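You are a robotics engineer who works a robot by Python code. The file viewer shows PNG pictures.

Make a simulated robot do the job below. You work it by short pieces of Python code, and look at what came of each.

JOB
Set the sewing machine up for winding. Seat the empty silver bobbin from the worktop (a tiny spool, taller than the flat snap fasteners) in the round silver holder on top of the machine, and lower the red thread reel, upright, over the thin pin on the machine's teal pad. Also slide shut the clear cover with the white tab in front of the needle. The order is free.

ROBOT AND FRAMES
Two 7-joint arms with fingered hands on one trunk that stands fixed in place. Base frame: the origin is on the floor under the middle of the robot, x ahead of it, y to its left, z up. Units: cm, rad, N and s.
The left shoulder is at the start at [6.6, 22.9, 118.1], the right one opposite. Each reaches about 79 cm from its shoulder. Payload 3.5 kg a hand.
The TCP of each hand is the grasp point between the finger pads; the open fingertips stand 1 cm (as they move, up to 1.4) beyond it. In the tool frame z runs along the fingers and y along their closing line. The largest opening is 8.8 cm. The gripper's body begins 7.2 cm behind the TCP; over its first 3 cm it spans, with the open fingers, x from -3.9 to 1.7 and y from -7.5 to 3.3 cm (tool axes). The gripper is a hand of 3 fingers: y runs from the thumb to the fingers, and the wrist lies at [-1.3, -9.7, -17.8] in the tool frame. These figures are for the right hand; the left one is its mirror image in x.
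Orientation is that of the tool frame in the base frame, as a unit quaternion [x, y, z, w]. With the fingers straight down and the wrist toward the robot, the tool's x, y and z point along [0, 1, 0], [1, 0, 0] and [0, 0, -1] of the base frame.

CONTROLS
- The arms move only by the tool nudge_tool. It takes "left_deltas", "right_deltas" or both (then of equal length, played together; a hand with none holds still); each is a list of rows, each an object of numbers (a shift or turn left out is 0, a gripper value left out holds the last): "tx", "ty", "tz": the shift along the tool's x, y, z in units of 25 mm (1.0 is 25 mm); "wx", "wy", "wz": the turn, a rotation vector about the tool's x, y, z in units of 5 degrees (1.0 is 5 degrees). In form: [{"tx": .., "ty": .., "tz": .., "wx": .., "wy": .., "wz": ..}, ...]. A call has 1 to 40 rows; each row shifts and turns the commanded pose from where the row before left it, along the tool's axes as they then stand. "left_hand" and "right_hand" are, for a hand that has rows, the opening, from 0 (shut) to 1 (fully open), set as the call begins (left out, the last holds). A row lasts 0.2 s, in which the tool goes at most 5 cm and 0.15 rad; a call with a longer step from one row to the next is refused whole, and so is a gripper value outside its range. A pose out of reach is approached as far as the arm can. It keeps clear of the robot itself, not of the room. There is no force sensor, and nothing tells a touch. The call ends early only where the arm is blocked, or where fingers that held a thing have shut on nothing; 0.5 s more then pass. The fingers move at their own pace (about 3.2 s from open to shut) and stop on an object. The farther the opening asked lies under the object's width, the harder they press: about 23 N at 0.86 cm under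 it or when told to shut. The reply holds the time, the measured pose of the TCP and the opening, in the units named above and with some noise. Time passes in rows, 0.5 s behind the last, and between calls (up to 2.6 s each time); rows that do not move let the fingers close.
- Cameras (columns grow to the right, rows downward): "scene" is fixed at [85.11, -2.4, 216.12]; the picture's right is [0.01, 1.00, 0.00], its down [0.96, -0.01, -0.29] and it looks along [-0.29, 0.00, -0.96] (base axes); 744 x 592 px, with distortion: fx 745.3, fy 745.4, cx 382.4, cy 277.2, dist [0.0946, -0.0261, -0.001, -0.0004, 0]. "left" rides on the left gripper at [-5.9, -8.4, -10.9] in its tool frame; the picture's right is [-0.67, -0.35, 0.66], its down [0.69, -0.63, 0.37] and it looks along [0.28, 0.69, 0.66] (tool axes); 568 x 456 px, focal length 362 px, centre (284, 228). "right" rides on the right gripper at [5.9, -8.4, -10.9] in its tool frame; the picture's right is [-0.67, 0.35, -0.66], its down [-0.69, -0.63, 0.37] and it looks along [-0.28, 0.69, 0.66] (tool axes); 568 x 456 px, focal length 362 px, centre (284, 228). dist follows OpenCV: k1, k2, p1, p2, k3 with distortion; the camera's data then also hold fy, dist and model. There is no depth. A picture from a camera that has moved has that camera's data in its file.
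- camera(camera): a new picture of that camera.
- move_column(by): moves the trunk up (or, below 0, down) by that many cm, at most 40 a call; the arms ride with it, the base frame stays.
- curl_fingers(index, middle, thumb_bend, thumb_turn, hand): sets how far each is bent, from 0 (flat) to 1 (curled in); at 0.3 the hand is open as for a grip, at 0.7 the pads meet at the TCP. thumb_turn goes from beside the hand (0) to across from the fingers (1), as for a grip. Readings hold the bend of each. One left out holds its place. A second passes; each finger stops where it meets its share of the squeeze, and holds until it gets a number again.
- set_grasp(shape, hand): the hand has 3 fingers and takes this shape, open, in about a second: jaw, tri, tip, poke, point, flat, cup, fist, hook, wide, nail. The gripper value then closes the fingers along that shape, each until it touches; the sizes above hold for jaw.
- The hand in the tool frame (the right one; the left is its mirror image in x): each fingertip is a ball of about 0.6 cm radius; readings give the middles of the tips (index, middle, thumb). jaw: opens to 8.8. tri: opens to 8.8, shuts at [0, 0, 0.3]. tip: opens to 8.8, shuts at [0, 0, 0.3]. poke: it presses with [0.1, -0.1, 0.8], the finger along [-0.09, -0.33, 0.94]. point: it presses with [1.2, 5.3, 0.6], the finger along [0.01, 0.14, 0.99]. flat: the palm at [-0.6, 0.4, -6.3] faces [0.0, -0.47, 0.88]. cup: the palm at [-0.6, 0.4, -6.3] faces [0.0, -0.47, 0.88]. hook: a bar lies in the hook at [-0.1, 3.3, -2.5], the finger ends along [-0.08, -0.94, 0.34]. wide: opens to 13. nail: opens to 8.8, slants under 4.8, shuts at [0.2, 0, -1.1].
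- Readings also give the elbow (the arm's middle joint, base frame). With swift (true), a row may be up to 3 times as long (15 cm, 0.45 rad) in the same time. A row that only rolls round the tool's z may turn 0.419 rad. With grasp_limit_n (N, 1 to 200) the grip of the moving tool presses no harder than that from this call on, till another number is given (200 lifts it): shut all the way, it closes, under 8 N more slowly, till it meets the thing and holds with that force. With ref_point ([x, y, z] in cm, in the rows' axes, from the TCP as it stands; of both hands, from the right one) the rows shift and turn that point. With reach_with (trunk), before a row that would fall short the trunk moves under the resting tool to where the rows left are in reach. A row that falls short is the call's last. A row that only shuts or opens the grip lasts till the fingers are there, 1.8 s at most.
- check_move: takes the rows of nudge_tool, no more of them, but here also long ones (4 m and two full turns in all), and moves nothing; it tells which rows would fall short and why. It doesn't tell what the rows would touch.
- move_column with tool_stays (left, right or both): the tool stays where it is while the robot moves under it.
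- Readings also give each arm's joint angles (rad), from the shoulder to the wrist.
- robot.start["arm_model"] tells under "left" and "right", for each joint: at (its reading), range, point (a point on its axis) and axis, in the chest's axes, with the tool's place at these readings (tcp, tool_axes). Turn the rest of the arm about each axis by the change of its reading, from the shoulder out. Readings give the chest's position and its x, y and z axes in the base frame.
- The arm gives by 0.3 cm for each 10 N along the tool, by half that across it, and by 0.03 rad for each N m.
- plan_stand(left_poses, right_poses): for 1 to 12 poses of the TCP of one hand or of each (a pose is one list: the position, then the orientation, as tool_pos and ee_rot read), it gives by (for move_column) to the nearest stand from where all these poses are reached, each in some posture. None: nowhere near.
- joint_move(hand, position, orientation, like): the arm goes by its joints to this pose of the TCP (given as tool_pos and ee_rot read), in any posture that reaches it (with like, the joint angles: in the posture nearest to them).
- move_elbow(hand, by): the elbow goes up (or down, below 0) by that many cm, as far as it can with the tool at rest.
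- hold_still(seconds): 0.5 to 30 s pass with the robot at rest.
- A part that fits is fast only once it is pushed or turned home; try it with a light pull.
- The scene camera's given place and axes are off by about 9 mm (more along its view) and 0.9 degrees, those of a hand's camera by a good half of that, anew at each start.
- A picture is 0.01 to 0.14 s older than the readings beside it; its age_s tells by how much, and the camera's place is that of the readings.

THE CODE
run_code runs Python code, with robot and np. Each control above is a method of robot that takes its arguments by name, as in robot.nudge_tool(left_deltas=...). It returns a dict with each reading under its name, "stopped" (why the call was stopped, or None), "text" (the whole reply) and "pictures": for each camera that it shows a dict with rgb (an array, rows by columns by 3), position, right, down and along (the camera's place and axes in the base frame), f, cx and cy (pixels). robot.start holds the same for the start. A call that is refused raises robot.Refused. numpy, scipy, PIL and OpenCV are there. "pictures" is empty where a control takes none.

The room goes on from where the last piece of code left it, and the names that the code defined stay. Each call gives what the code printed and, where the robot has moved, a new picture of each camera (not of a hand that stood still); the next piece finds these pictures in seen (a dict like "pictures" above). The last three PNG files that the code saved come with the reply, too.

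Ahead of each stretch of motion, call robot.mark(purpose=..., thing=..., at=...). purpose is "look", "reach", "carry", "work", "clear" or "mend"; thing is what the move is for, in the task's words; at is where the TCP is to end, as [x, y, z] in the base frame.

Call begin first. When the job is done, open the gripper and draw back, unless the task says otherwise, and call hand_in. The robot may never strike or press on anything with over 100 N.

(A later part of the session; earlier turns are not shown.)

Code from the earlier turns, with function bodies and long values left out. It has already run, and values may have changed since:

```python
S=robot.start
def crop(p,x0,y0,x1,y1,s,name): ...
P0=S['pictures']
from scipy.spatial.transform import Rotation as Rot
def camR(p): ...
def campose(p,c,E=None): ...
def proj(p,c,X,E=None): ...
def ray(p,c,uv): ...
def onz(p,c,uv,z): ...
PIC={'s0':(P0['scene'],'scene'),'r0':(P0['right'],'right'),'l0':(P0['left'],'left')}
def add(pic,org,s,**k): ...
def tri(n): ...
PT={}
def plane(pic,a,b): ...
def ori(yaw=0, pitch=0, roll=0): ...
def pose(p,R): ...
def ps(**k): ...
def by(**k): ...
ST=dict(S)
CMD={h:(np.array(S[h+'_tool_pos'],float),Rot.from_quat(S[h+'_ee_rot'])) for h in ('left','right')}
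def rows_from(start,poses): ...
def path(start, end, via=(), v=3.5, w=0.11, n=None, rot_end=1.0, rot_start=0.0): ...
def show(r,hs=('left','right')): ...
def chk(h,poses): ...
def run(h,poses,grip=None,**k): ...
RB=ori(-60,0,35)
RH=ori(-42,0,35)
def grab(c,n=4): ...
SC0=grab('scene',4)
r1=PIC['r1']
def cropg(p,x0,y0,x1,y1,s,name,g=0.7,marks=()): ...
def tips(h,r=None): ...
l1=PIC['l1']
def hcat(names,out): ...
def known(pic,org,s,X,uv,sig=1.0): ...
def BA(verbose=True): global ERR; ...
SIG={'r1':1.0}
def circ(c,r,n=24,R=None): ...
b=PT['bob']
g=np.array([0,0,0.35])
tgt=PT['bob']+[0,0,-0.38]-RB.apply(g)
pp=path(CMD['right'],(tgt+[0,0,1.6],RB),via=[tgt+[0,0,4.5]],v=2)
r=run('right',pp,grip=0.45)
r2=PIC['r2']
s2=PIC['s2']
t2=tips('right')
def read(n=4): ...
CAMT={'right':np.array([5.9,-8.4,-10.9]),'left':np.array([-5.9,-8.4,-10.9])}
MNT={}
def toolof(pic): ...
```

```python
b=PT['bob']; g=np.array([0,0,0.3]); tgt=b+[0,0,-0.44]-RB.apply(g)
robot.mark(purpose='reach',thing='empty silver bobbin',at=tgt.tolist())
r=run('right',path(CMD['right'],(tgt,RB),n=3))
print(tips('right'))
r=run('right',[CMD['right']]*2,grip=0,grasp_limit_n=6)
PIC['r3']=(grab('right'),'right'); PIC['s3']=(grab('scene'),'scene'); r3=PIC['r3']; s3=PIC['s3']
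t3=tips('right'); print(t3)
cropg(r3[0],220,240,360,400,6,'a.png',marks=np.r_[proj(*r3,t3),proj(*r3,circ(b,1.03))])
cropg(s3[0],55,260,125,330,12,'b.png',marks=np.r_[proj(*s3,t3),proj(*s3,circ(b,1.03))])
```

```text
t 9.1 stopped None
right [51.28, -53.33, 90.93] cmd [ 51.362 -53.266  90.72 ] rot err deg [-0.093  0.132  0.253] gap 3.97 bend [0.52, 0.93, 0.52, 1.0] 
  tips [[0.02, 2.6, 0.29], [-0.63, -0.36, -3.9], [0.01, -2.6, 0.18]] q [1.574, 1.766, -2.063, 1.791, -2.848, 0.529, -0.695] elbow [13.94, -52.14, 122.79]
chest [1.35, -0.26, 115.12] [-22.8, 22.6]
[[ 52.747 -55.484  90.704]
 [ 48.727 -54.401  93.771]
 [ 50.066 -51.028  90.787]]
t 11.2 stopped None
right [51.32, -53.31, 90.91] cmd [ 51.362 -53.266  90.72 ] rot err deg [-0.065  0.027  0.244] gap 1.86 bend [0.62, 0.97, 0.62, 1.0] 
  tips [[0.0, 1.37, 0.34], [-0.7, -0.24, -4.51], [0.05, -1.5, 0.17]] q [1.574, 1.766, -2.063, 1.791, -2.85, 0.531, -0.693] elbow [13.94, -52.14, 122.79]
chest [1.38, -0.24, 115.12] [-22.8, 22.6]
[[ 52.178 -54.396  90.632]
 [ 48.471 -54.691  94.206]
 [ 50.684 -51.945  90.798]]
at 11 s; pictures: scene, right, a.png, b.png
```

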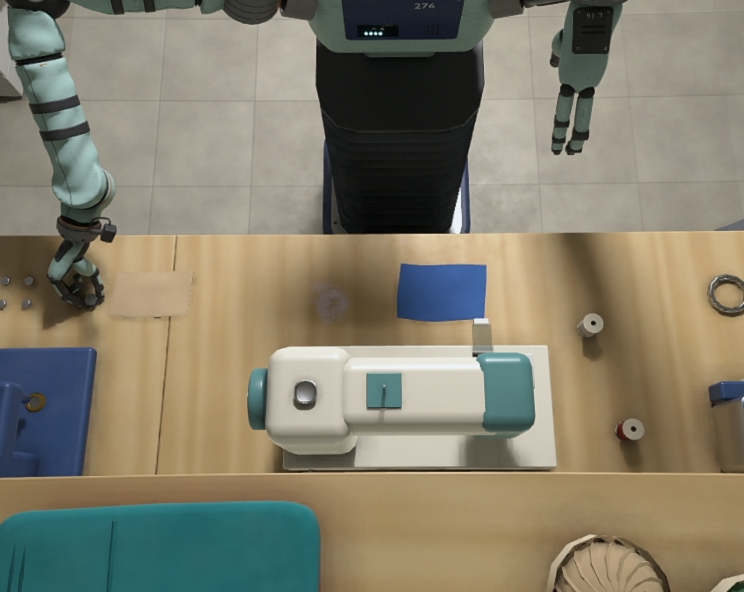

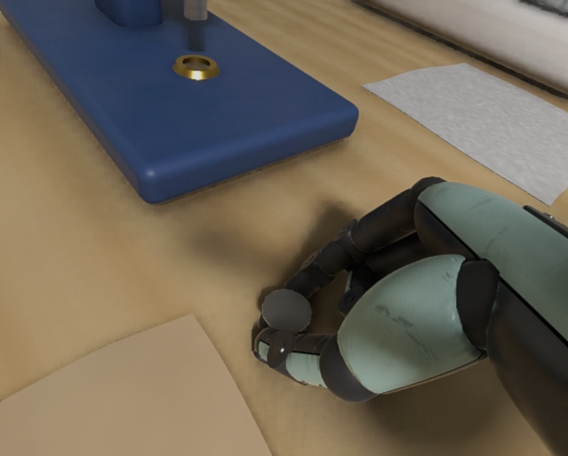

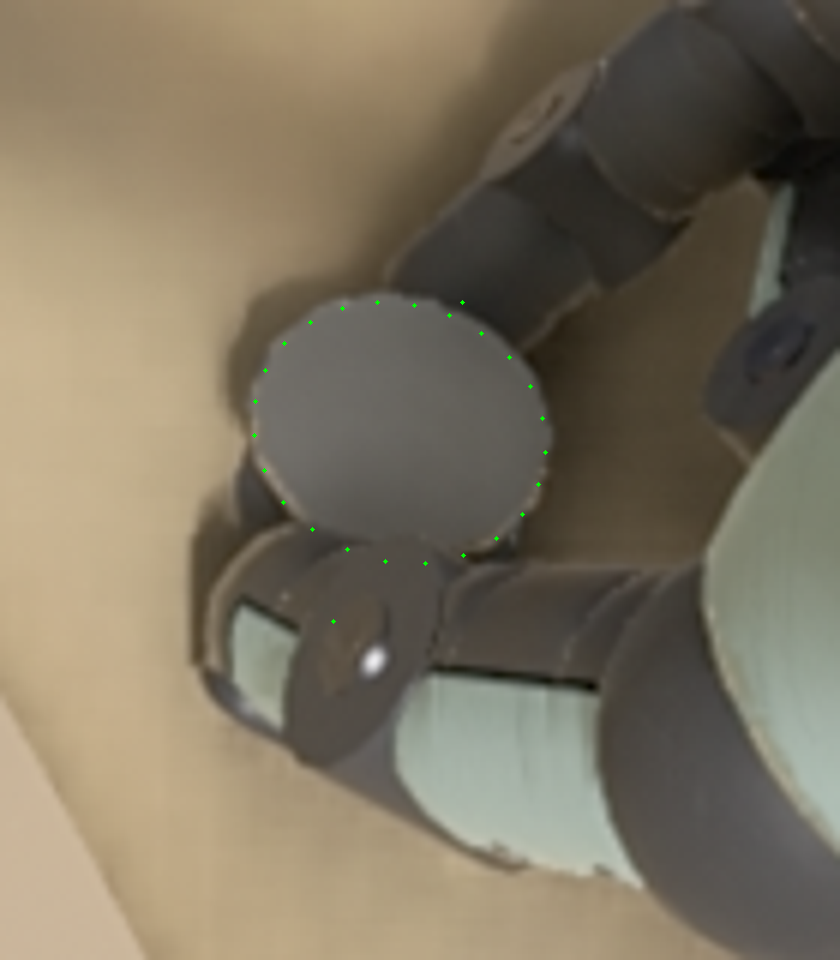

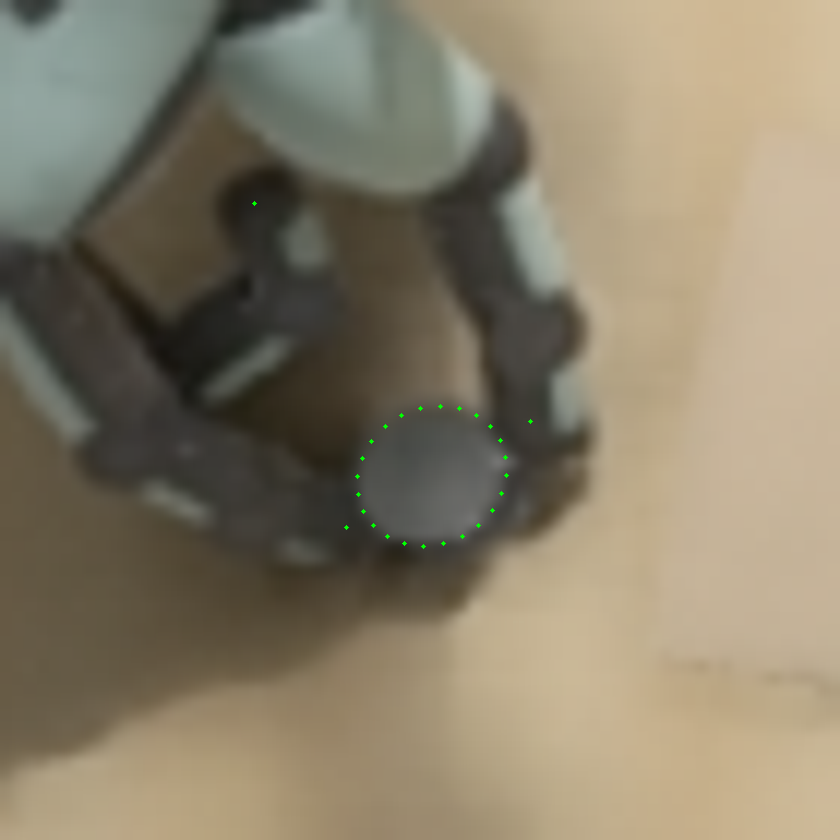

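```python
T3=toolof(r3); print(T3[0])
robot.mark(purpose='carry',thing='empty silver bobbin',at=[71.4,-13.6,118.2])
p0=CMD['right'][0]
r=run('right',[(p0+[0,0,z],RB) for z in (0.4,1.1,2.0,3.2,4.2)])
PIC['r4']=(grab('right'),'right'); r4=PIC['r4']
cropg(r4[0],220,240,360,400,6,'a.png',marks=proj(*r3,circ(b,1.03)))
pp=path(CMD['right'],(np.array([68.6,-15.6,122.3]),RH),via=[[51,-52,112],[52,-40,130],[62,-22,125]],v=3.2)
chk('right',pp); print(np.array([p for p,_ in pp]))
```

```text
[ 51.389 -53.369  90.875]
t 12.6 stopped None
right [51.04, -53.11, 95.09] cmd [ 51.362 -53.266  94.92 ] rot err deg [-0.174  0.146  0.086] gap 2.03 bend [0.62, 0.97, 0.61, 1.0] 
  tips [[0.0, 1.37, 0.34], [-0.7, -0.24, -4.51], [0.05, -1.5, 0.17]] q [1.686, 1.85, -2.051, 1.84, -2.625, 0.581, -0.977] elbow [12.0, -52.38, 124.09]
chest [1.38, -0.27, 115.12] [-22.8, 22.6]
25 every row is in reach
right fingertips at the last pose, as now bent (base frame): [[69.5, -16.3, 122.2], [66.1, -17.6, 125.8], [67.4, -14.3, 122.4]]
[[ 51.357 -53.246  95.172]
 [ 51.343 -53.178  95.926]
 [ 51.324 -53.029  97.18 ]
 [ 51.311 -52.752  98.926]
 [ 51.32  -52.278 101.149]
 [ 51.377 -51.525 103.822]
 [ 51.517 -50.437 106.782]
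 [ 51.749 -49.102 109.633]
 [ 52.091 -47.519 112.342]
 [ 52.558 -45.692 114.872]
 [ 53.163 -43.627 117.18 ]
 [ 53.918 -41.343 119.223]
 [ 54.828 -38.87  120.958]
 [ 55.89  -36.248 122.355]
 [ 57.098 -33.525 123.397]
 [ 58.438 -30.752 124.084]
 [ 59.896 -27.975 124.434]
 [ 61.461 -25.235 124.471]
 [ 63.126 -22.565 124.228]
 [ 64.677 -20.298 123.81 ]
 [ 66.013 -18.52  123.344]
 [ 67.104 -17.196 122.916]
 [ 67.919 -16.292 122.581]
 [ 68.427 -15.77  122.371]
 [ 68.6   -15.6   122.3  ]]
at 13 s; pictures: scene, right, a.png
```

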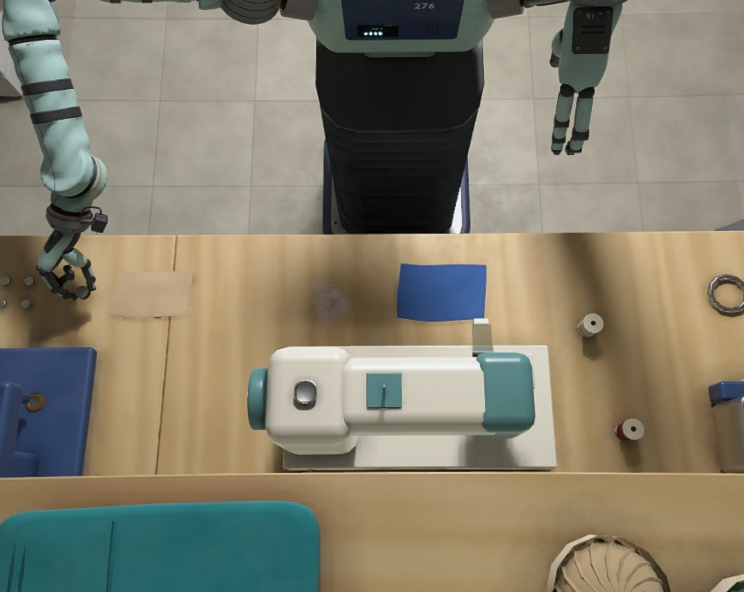

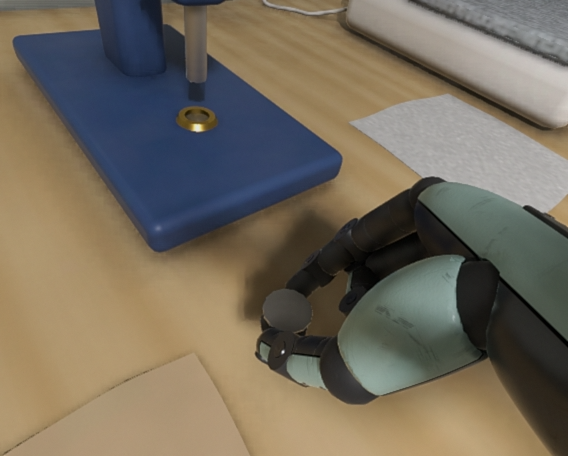

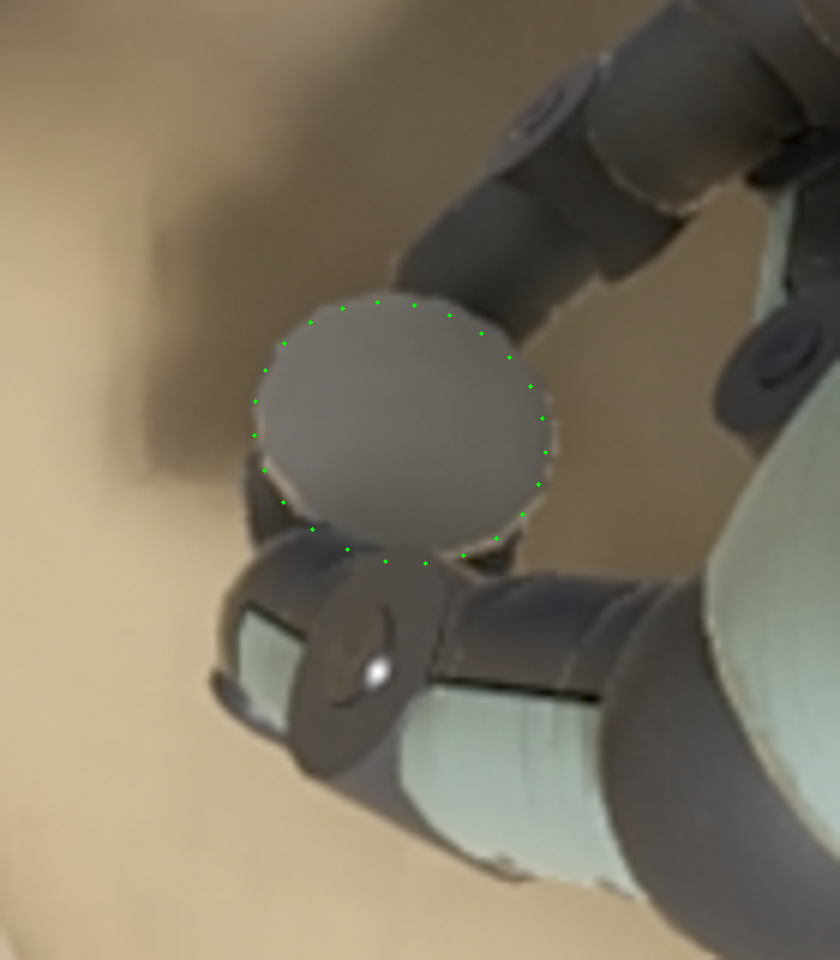

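```python
pp=path(CMD['right'],(np.array([69.0,-15.7,121.3]),RH),via=[[51,-52,112],[52,-40,130],[62,-22,125]],v=3.2)
r=run('right',pp)
PIC['r5']=(grab('right'),'right'); r5=PIC['r5']; PIC['s5']=(grab('scene'),'scene'); s5=PIC['s5']
hc=PT['holder']; T5=toolof(r5); print(T5[0])
cropg(r5[0],150,250,350,410,6,'a.png',marks=np.r_[proj(*r3,circ(b,1.03)),proj(*r5,circ(hc,1.5))])
bt=T3[1].inv().apply(b-T3[0]); print(bt)
cropg(s5[0],255,335,335,415,12,'b.png',marks=np.r_[proj(*s5,circ(T5[0]+T5[1].apply(bt),1.03)),proj(*s5,circ(hc,1.5))])
```

```text
t 18.3 stopped None
right [68.92, -15.48, 121.51] cmd [ 69.  -15.7 121.3] rot err deg [-0.044  0.093 -0.124] gap 1.87 bend [0.62, 0.98, 0.61, 1.0] 
  tips [[0.0, 1.37, 0.34], [-0.74, -0.32, -4.61], [0.05, -1.5, 0.17]] q [2.11, 0.96, -1.599, 1.288, -2.131, 1.312, -1.688] elbow [31.16, -34.67, 131.33]
chest [1.58, -0.03, 115.08] [-22.8, 22.6]
[ 68.959 -15.686 121.442]
[ 0.187 -0.102  0.083]
at 18 s; pictures: scene, right, a.png, b.png
```

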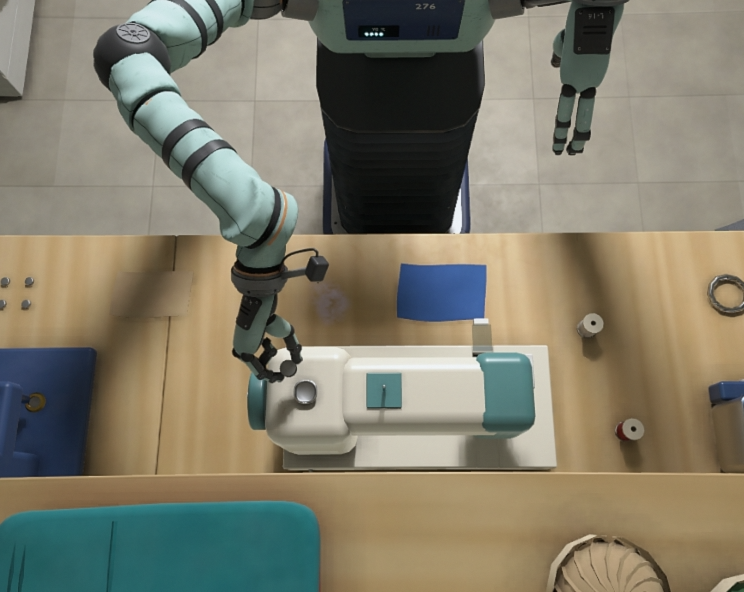

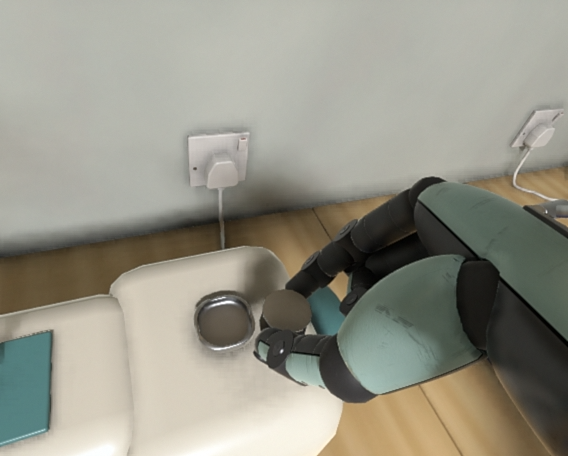

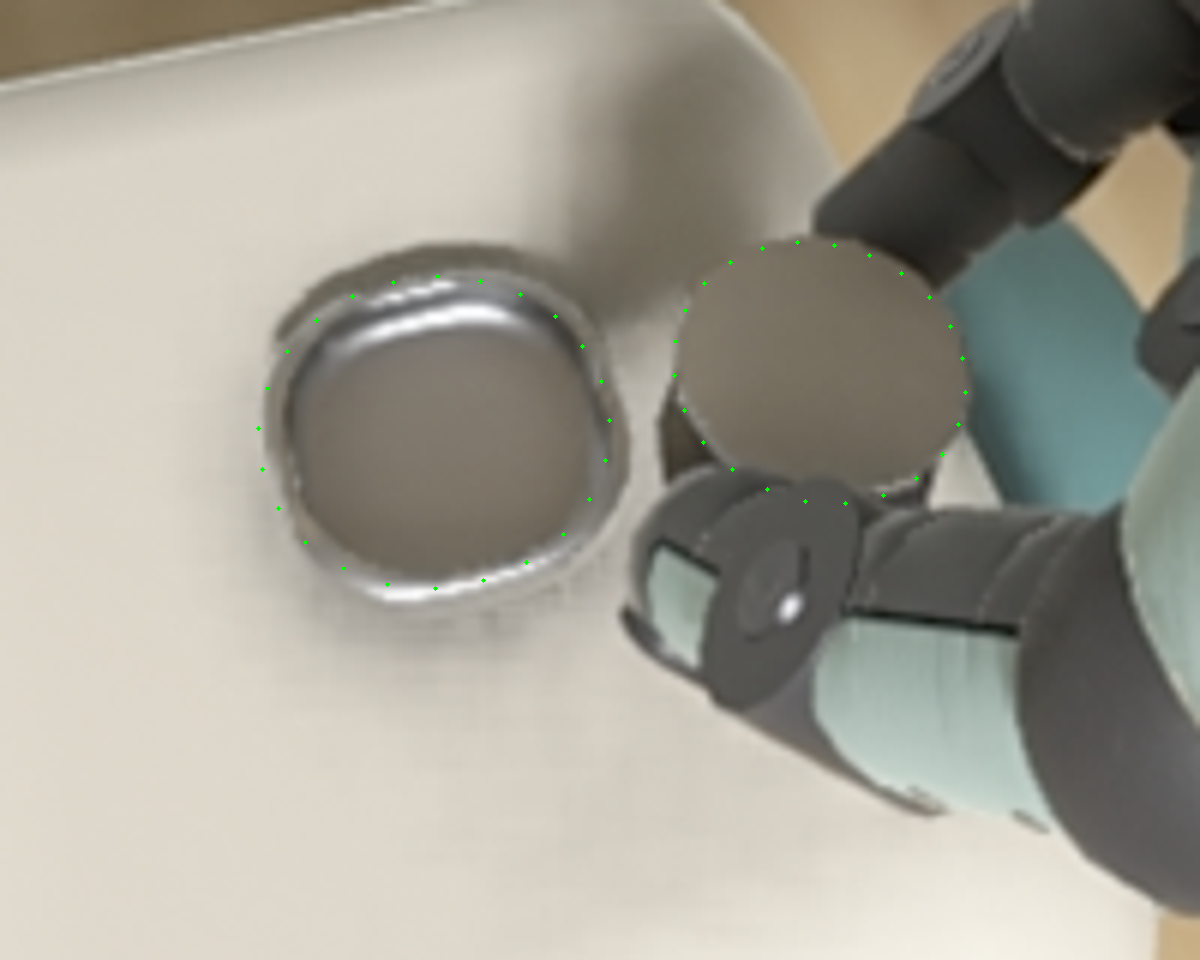

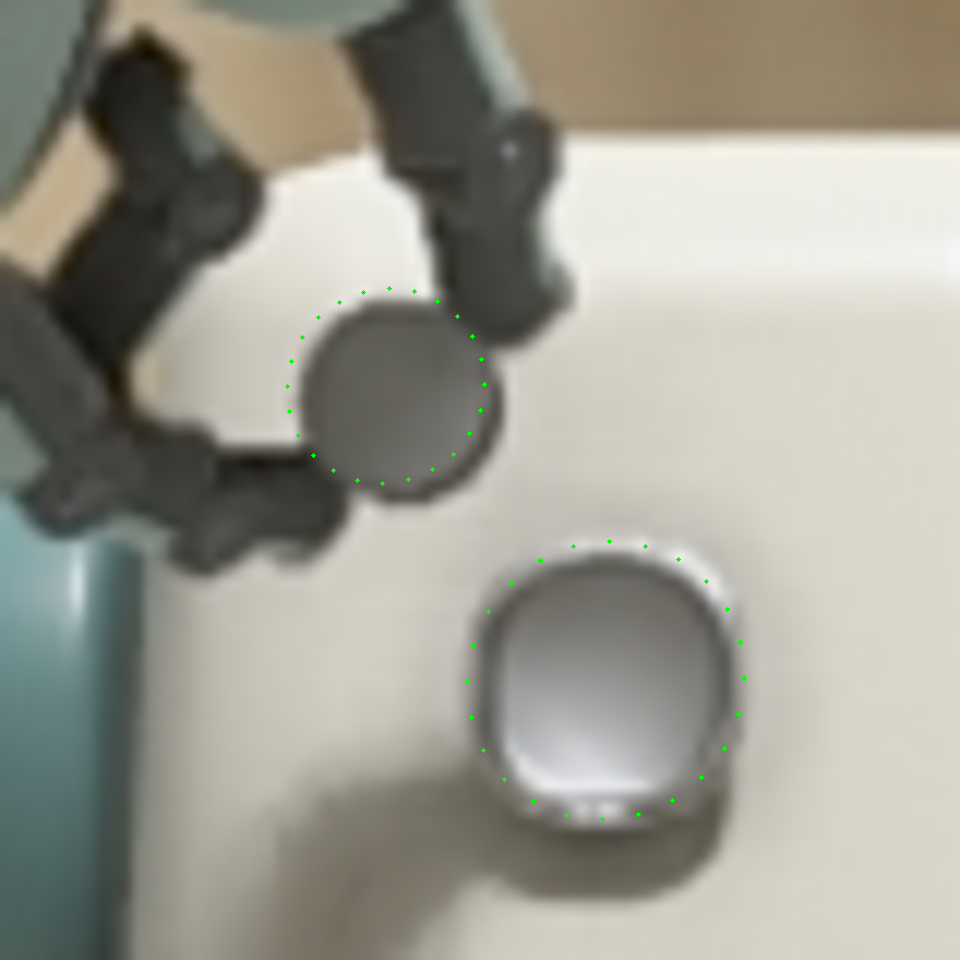

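```python
def tri2(*obs):
    A=np.zeros((3,3));bb=np.zeros(3)
    for pic,uv in obs:
        o,v=ray(*pic,uv); M=np.eye(3)-np.outer(v,v); A+=M;bb+=M@o
    X=np.linalg.solve(A,bb); print(X,[np.round(proj(*pic,X)-uv,1) for pic,uv in obs]); return X
def U(org,s,u,v): return np.array([org[0]+u/s,org[1]+v/s])
Hh=tri2((r5,U((150,250),6,446,432)),(s5,U((255,335),12,606,680)))
Bb=tri2((r5,U((150,250),6,823,365)),(s5,U((255,335),12,397,397)))
print(Hh-Bb, Bb-T5[0])
print(proj(*r5,PT['padFR']),proj(*r5,PT['padNR']))
def sq(c,a,bb,e=2.6,n=32):
    t=np.linspace(0,2*np.pi,n,endpoint=False)
    return np.array(c)+np.stack([a*np.sign(np.cos(t))*abs(np.cos(t))**(2/e),bb*np.sign(np.sin(t))*abs(np.sin(t))**(2/e),0*t],1)
cropg(r5[0],180,280,270,370,11,'a.png',g=1,marks=np.r_[proj(*r5,sq(Hh,1.5,1.42)),proj(*r5,sq(Hh-[0,0,.5],1.3,1.22))[[0,1,2,3,29,30,31]]])
cropg(r5[0],0,310,140,456,6,'b.png',g=1,marks=[proj(*r5,PT['padFR']),proj(*r5,PT['padNR'])])
```

```text
[ 71.494 -13.565 117.284] [array([-0.7,  0.2]), array([-0.3, -0. ])]
[ 69.091 -15.44  121.396] [array([-2. ,  0.1]), array([-0.6, -0.2])]
[ 2.403  1.875 -4.112] [ 0.133  0.246 -0.046]
[ 49.501 329.702] [ 46.389 425.785]
at 18 s; pictures: a.png, b.png
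```

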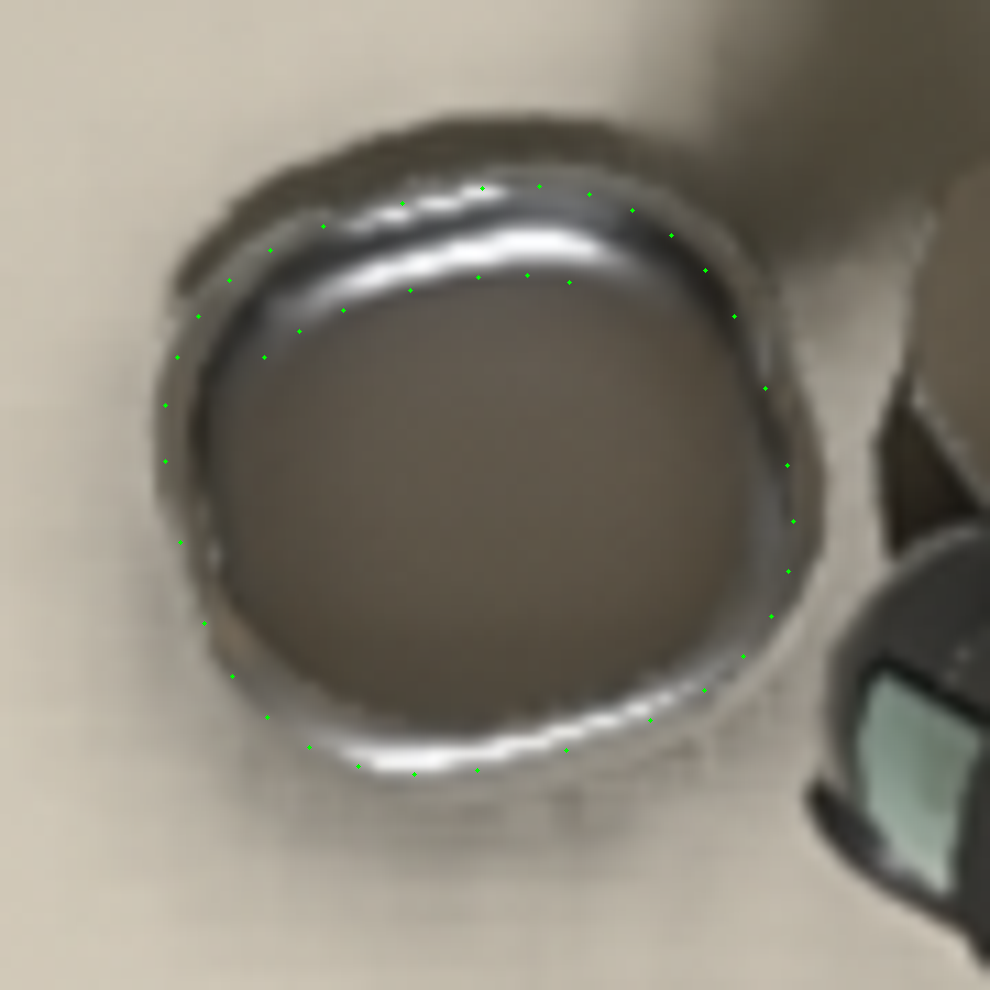

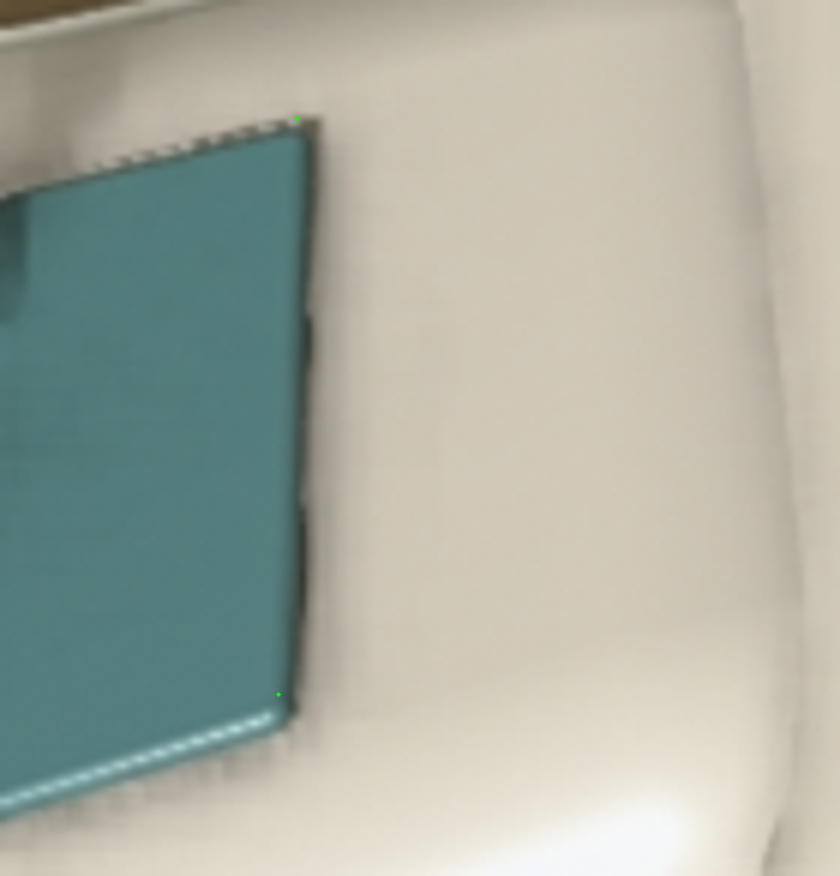

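```python
p0=CMD['right'][0]; e=p0+[2.38,1.88,-2.45]
r=run('right',path(CMD['right'],(e,RH),via=[e+[0,0,1.8]],n=6))
PIC['r6']=(grab('right'),'right'); r6=PIC['r6']; PIC['s6']=(grab('scene'),'scene'); s6=PIC['s6']
T6=toolof(r6); B6=Bb+T6[0]-T5[0]; print(T6[0],B6)
cropg(r6[0],220,250,360,410,6,'a.png',marks=np.r_[proj(*r3,circ(b,1.03)),proj(*r6,sq(Hh,1.5,1.42))])
cropg(s6[0],275,362,335,422,15,'b.png',marks=np.r_[proj(*s6,circ([Hh[0],Hh[1],B6[2]],1.03))+[.3,0],proj(*s6,sq(Hh,1.5,1.42))+[.3,0]])
```

```text
t 20.4 stopped None
right [71.21, -13.77, 118.93] cmd [ 71.38 -13.82 118.85] rot err deg [ 0.259 -0.049 -0.044] gap 1.87 bend [0.62, 0.98, 0.61, 1.0] 
  tips [[0.0, 1.37, 0.34], [-0.74, -0.32, -4.61], [0.05, -1.5, 0.17]] q [2.059, 0.862, -1.599, 1.183, -2.142, 1.264, -1.665] elbow [32.98, -32.69, 129.77]
chest [1.59, -0.02, 115.08] [-22.8, 22.6]
[ 71.297 -13.743 118.856] [ 71.43  -13.497 118.809]
at 20 s; pictures: scene, right, a.png, b.png
```

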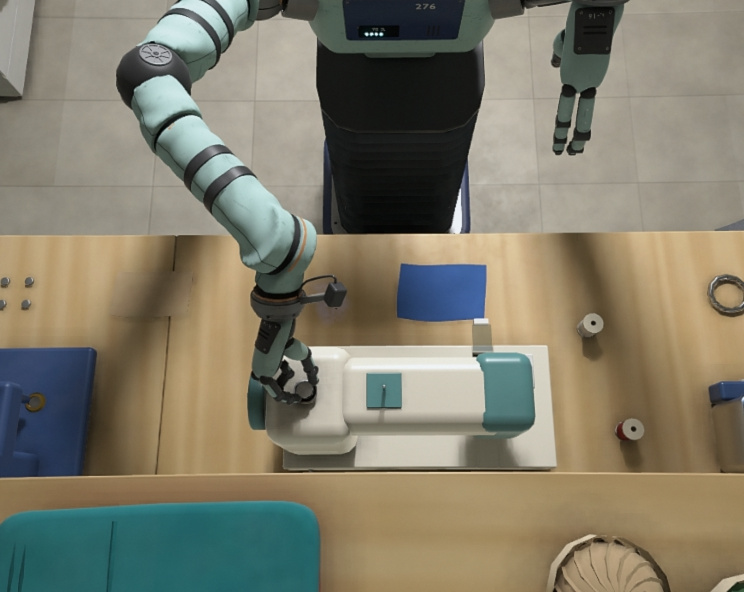

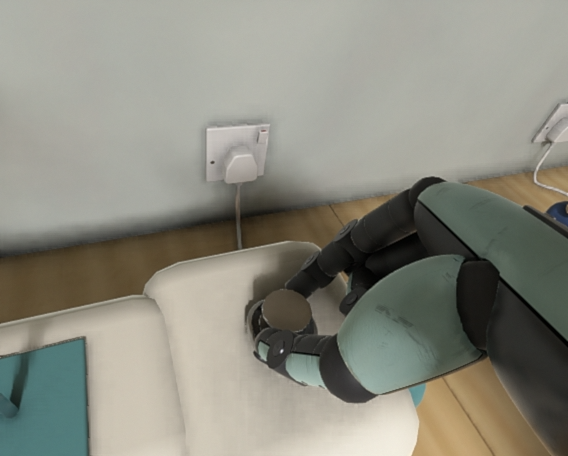

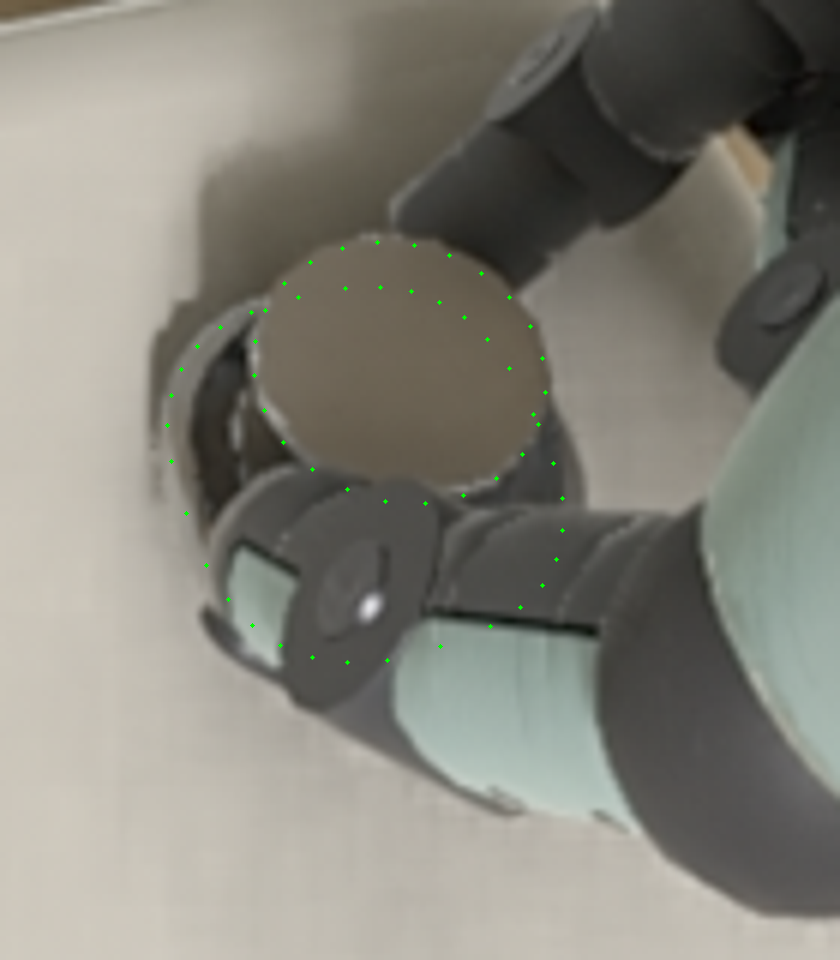

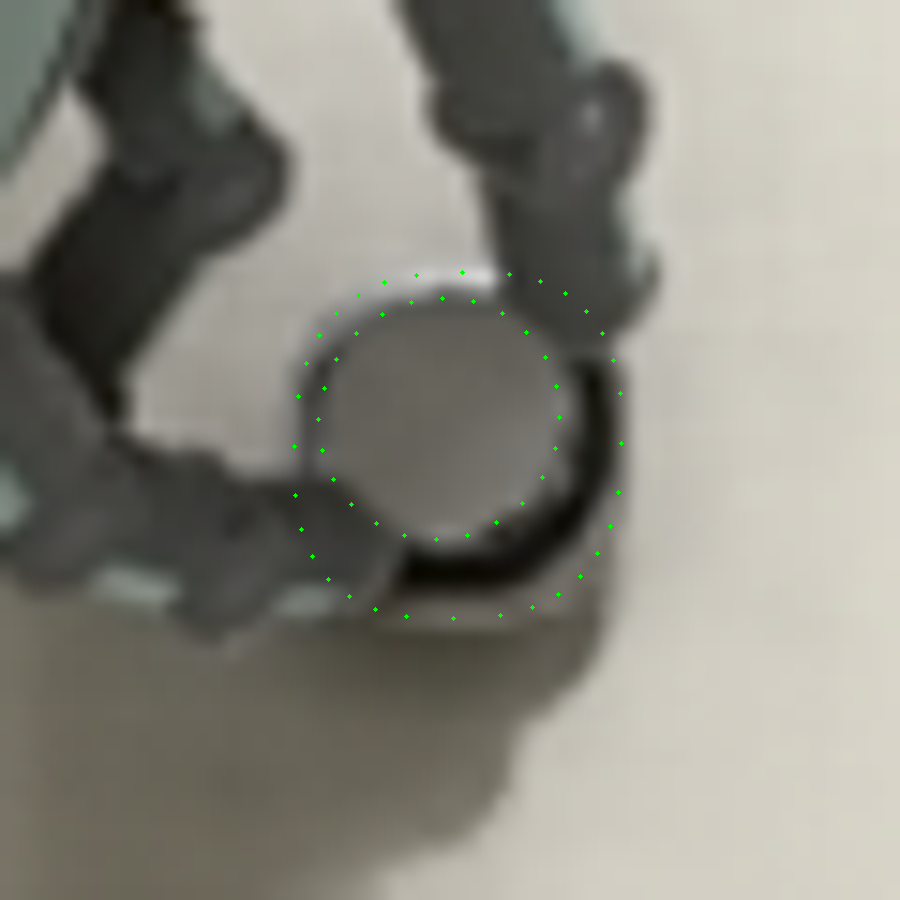

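```python
p0=CMD['right'][0]; e=p0+[0.05,-0.02,-0.85]
r=run('right',path(CMD['right'],(e,RH),n=3))
PIC['r7']=(grab('right'),'right'); r7=PIC['r7']; PIC['s7']=(grab('scene'),'scene'); s7=PIC['s7']
T7=toolof(r7); B7=Bb+T7[0]-T5[0]; print(T7[0],B7)
cropg(r7[0],220,250,360,410,6,'a.png',marks=np.r_[proj(*r3,circ(b,1.03)),proj(*r7,sq(Hh,1.5,1.42))])
cropg(s7[0],275,362,335,422,15,'b.png',marks=np.r_[proj(*s7,circ([Hh[0],Hh[1],B7[2]],1.03))+[.3,0],proj(*s6,sq(Hh,1.5,1.42))+[.3,0]])
```

```text
t 21.5 stopped None
right [71.23, -13.77, 118.51] cmd [ 71.43 -13.84 118.  ] rot err deg [ 0.235 -0.18  -0.19 ] gap 1.84 bend [0.62, 0.97, 0.62, 1.0] 
  tips [[0.0, 1.37, 0.34], [-0.71, -0.32, -4.5], [0.24, -1.49, 0.25]] q [2.049, 0.864, -1.599, 1.187, -2.147, 1.251, -1.656] elbow [32.93, -32.72, 129.72]
chest [1.29, -0.03, 115.1] [-22.8, 22.6]
[ 71.327 -13.819 118.476] [ 71.459 -13.573 118.43 ]
at 21 s; pictures: scene, right, a.png, b.png
```

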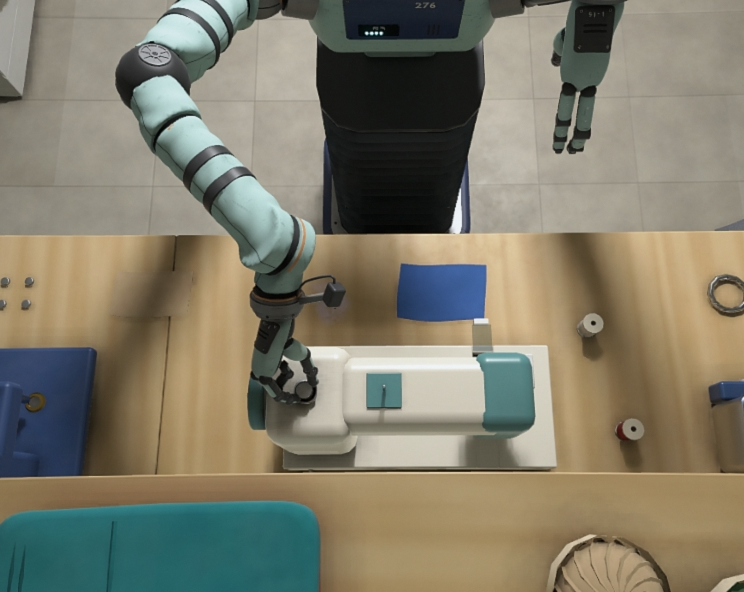

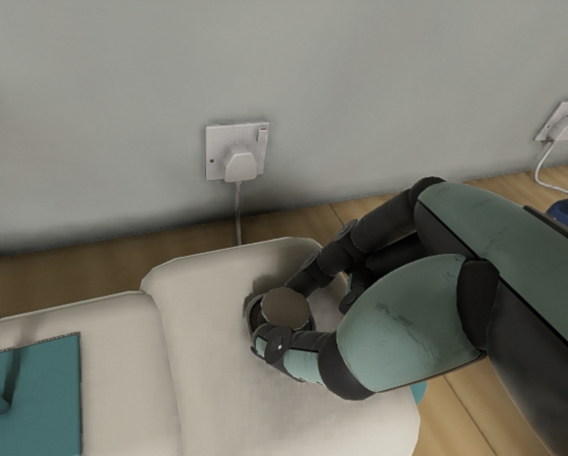

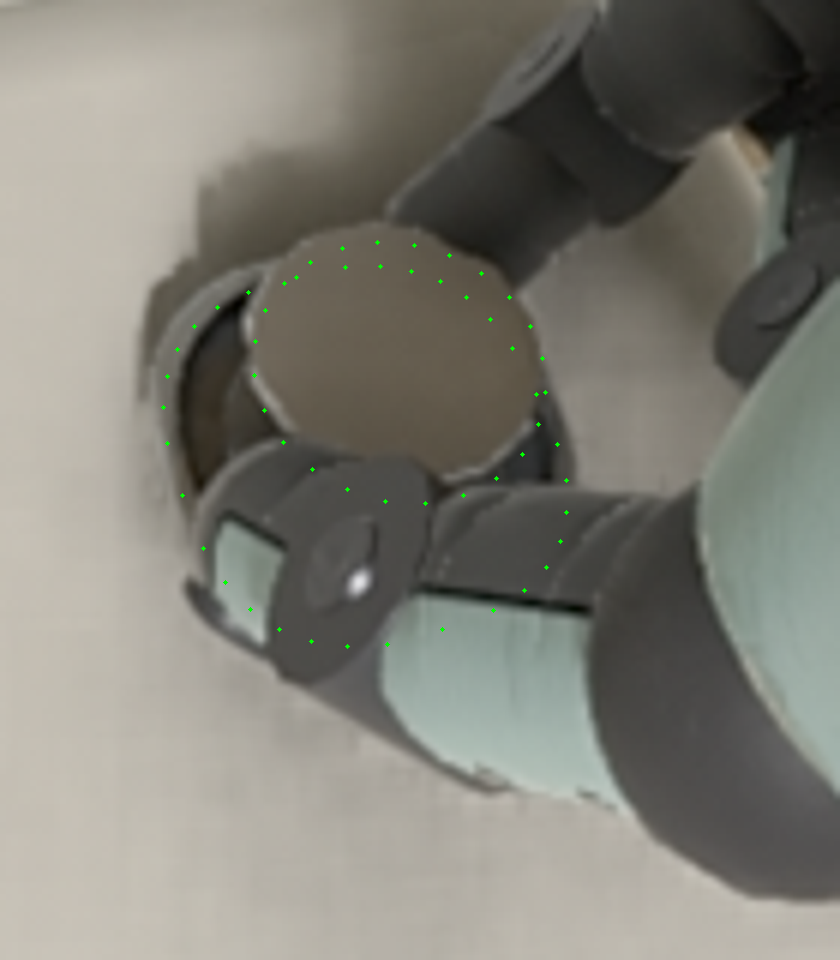

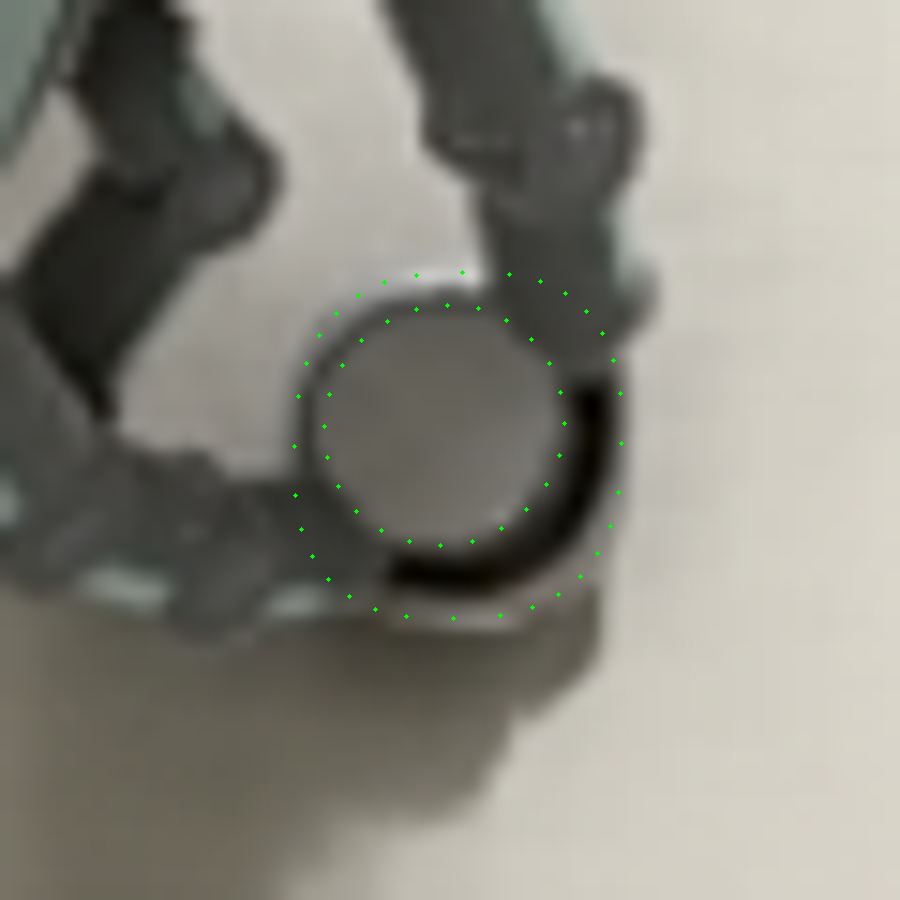

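```python
p0=CMD['right'][0]
robot.mark(purpose='clear',thing='empty silver bobbin',at=(p0+[-1,-0.5,3.5]).tolist())
r=run('right',[(p0+[0,0,0.35],RH)])
r=run('right',[CMD['right']]*2,grip=0.38)
PIC['r8']=(grab('right'),'right'); r8=PIC['r8']; PIC['s8']=(grab('scene'),'scene'); s8=PIC['s8']
T8=toolof(r8); print(T8[0])
cropg(r8[0],220,250,360,410,6,'a.png',marks=np.r_[proj(*r3,circ(b,1.03)),proj(*r8,sq(Hh,1.5,1.42))])
cropg(s8[0],275,362,335,422,15,'b.png')
```

```text
t 22.1 stopped None
right [71.34, -13.7, 118.78] cmd [ 71.43 -13.84 118.35] rot err deg [ 0.276 -0.004 -0.188] gap 1.55 bend [0.63, 1.0, 0.63, 1.0] 
  tips [[-0.01, 1.32, 0.27], [-0.71, -0.2, -4.92], [0.15, -1.53, 0.22]] q [2.053, 0.86, -1.597, 1.178, -2.142, 1.255, -1.665] elbow [33.37, -32.55, 129.9]
chest [1.52, 0.01, 115.23] [-22.8, 22.6]
t 24.0 stopped None
right [71.34, -13.7, 118.57] cmd [ 71.43 -13.84 118.35] rot err deg [ 0.1    0.038 -0.106] gap 3.57 bend [0.54, 0.93, 0.54, 1.0] 
  tips [[-0.02, 2.3, 0.32], [-0.72, -0.31, -4.0], [0.02, -2.35, 0.32]] q [2.051, 0.862, -1.6, 1.185, -2.145, 1.255, -1.66] elbow [33.03, -32.73, 129.52]
chest [1.57, -0.02, 115.24] [-22.8, 22.6]
[ 71.376 -13.881 118.436]
at 24 s; pictures: scene, right, a.png, b.png
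```

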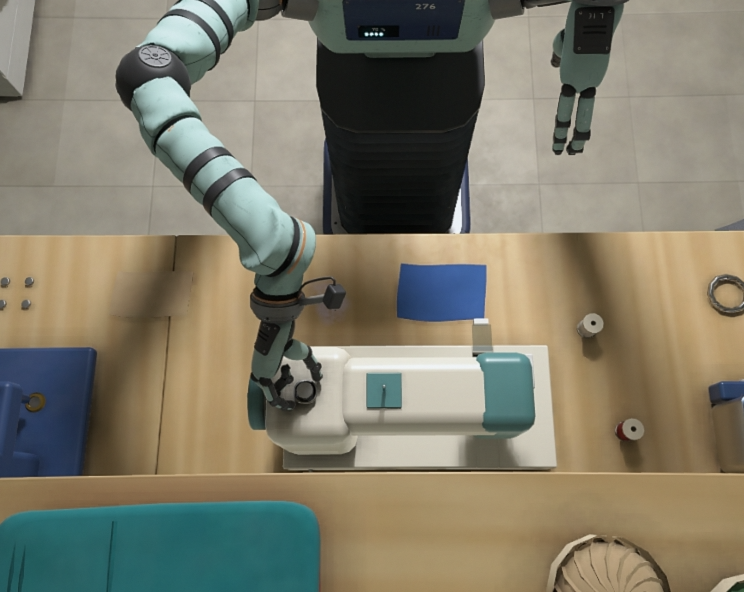

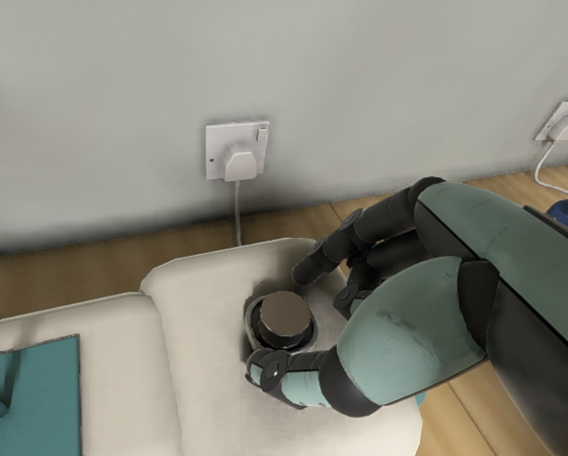

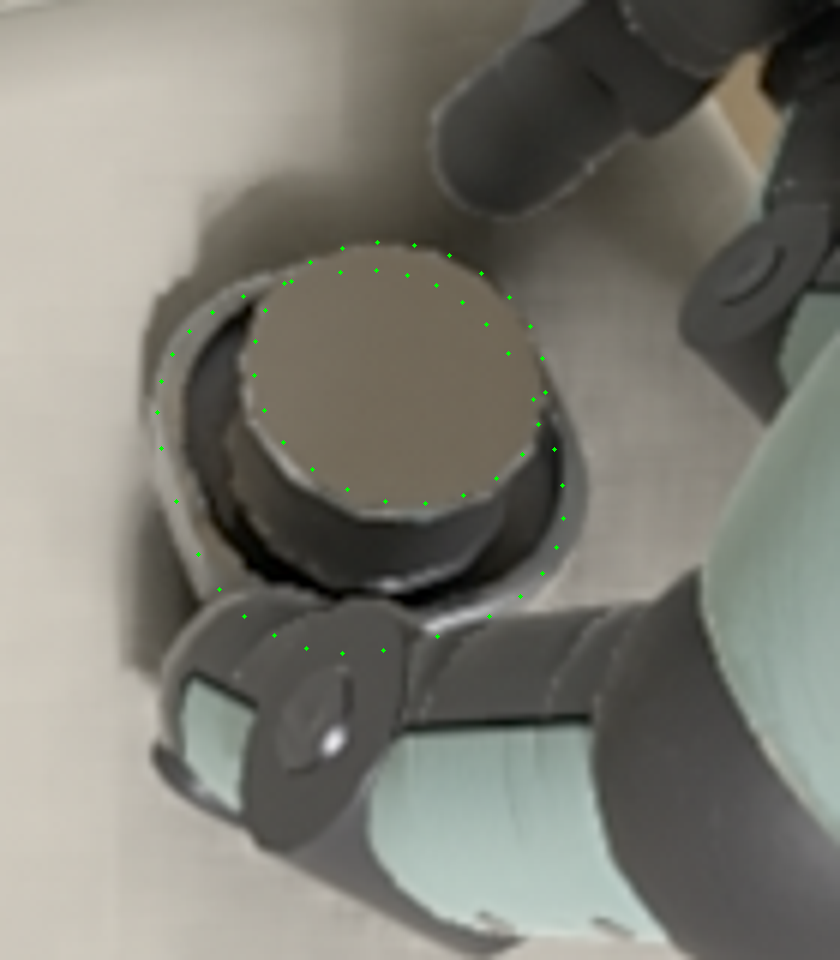

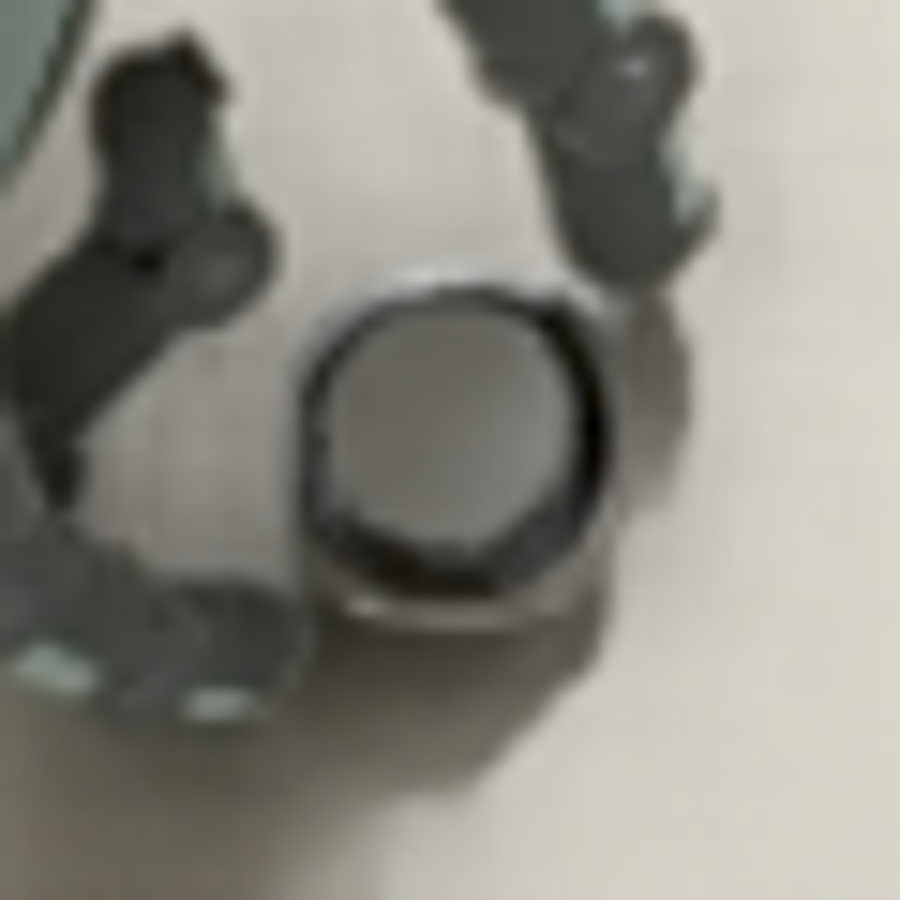

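```python
B8=tri2((r8,U((220,250),6,392,378)),(s8,U((275,362),15,447,425)))
print('rim',Hh)
cropg(r8[0],235,280,325,370,11,'a.png',g=.5,marks=np.r_[proj(*r8,circ(B8,1.05)),proj(*r8,circ(B8-[0,0,1.15],1.05))])
cropg(r8[0],0,280,200,456,5,'b.png',g=1,marks=[proj(*r8,PT['padFR']),proj(*r8,PT['pinb'])])
PIC['l8']=(grab('left'),'left'); l8=PIC['l8']
cropg(l8[0],505,5,560,55,12,'c1.png',g=.8,marks=np.r_[proj(*l8,circ(B8,1.05)),proj(*l8,circ(B8-[0,0,1.15],1.05))]); cropg(l1[0],505,5,560,55,12,'c2.png',g=.8); hcat(['c1.png','c2.png'],'c.png')
```

```text
[ 71.459 -13.566 118.337] [array([-1.4,  0. ]), array([-0.4, -0.2])]
rim [ 71.494 -13.565 117.284]
at 24 s; pictures: a.png, b.png, c.png
```

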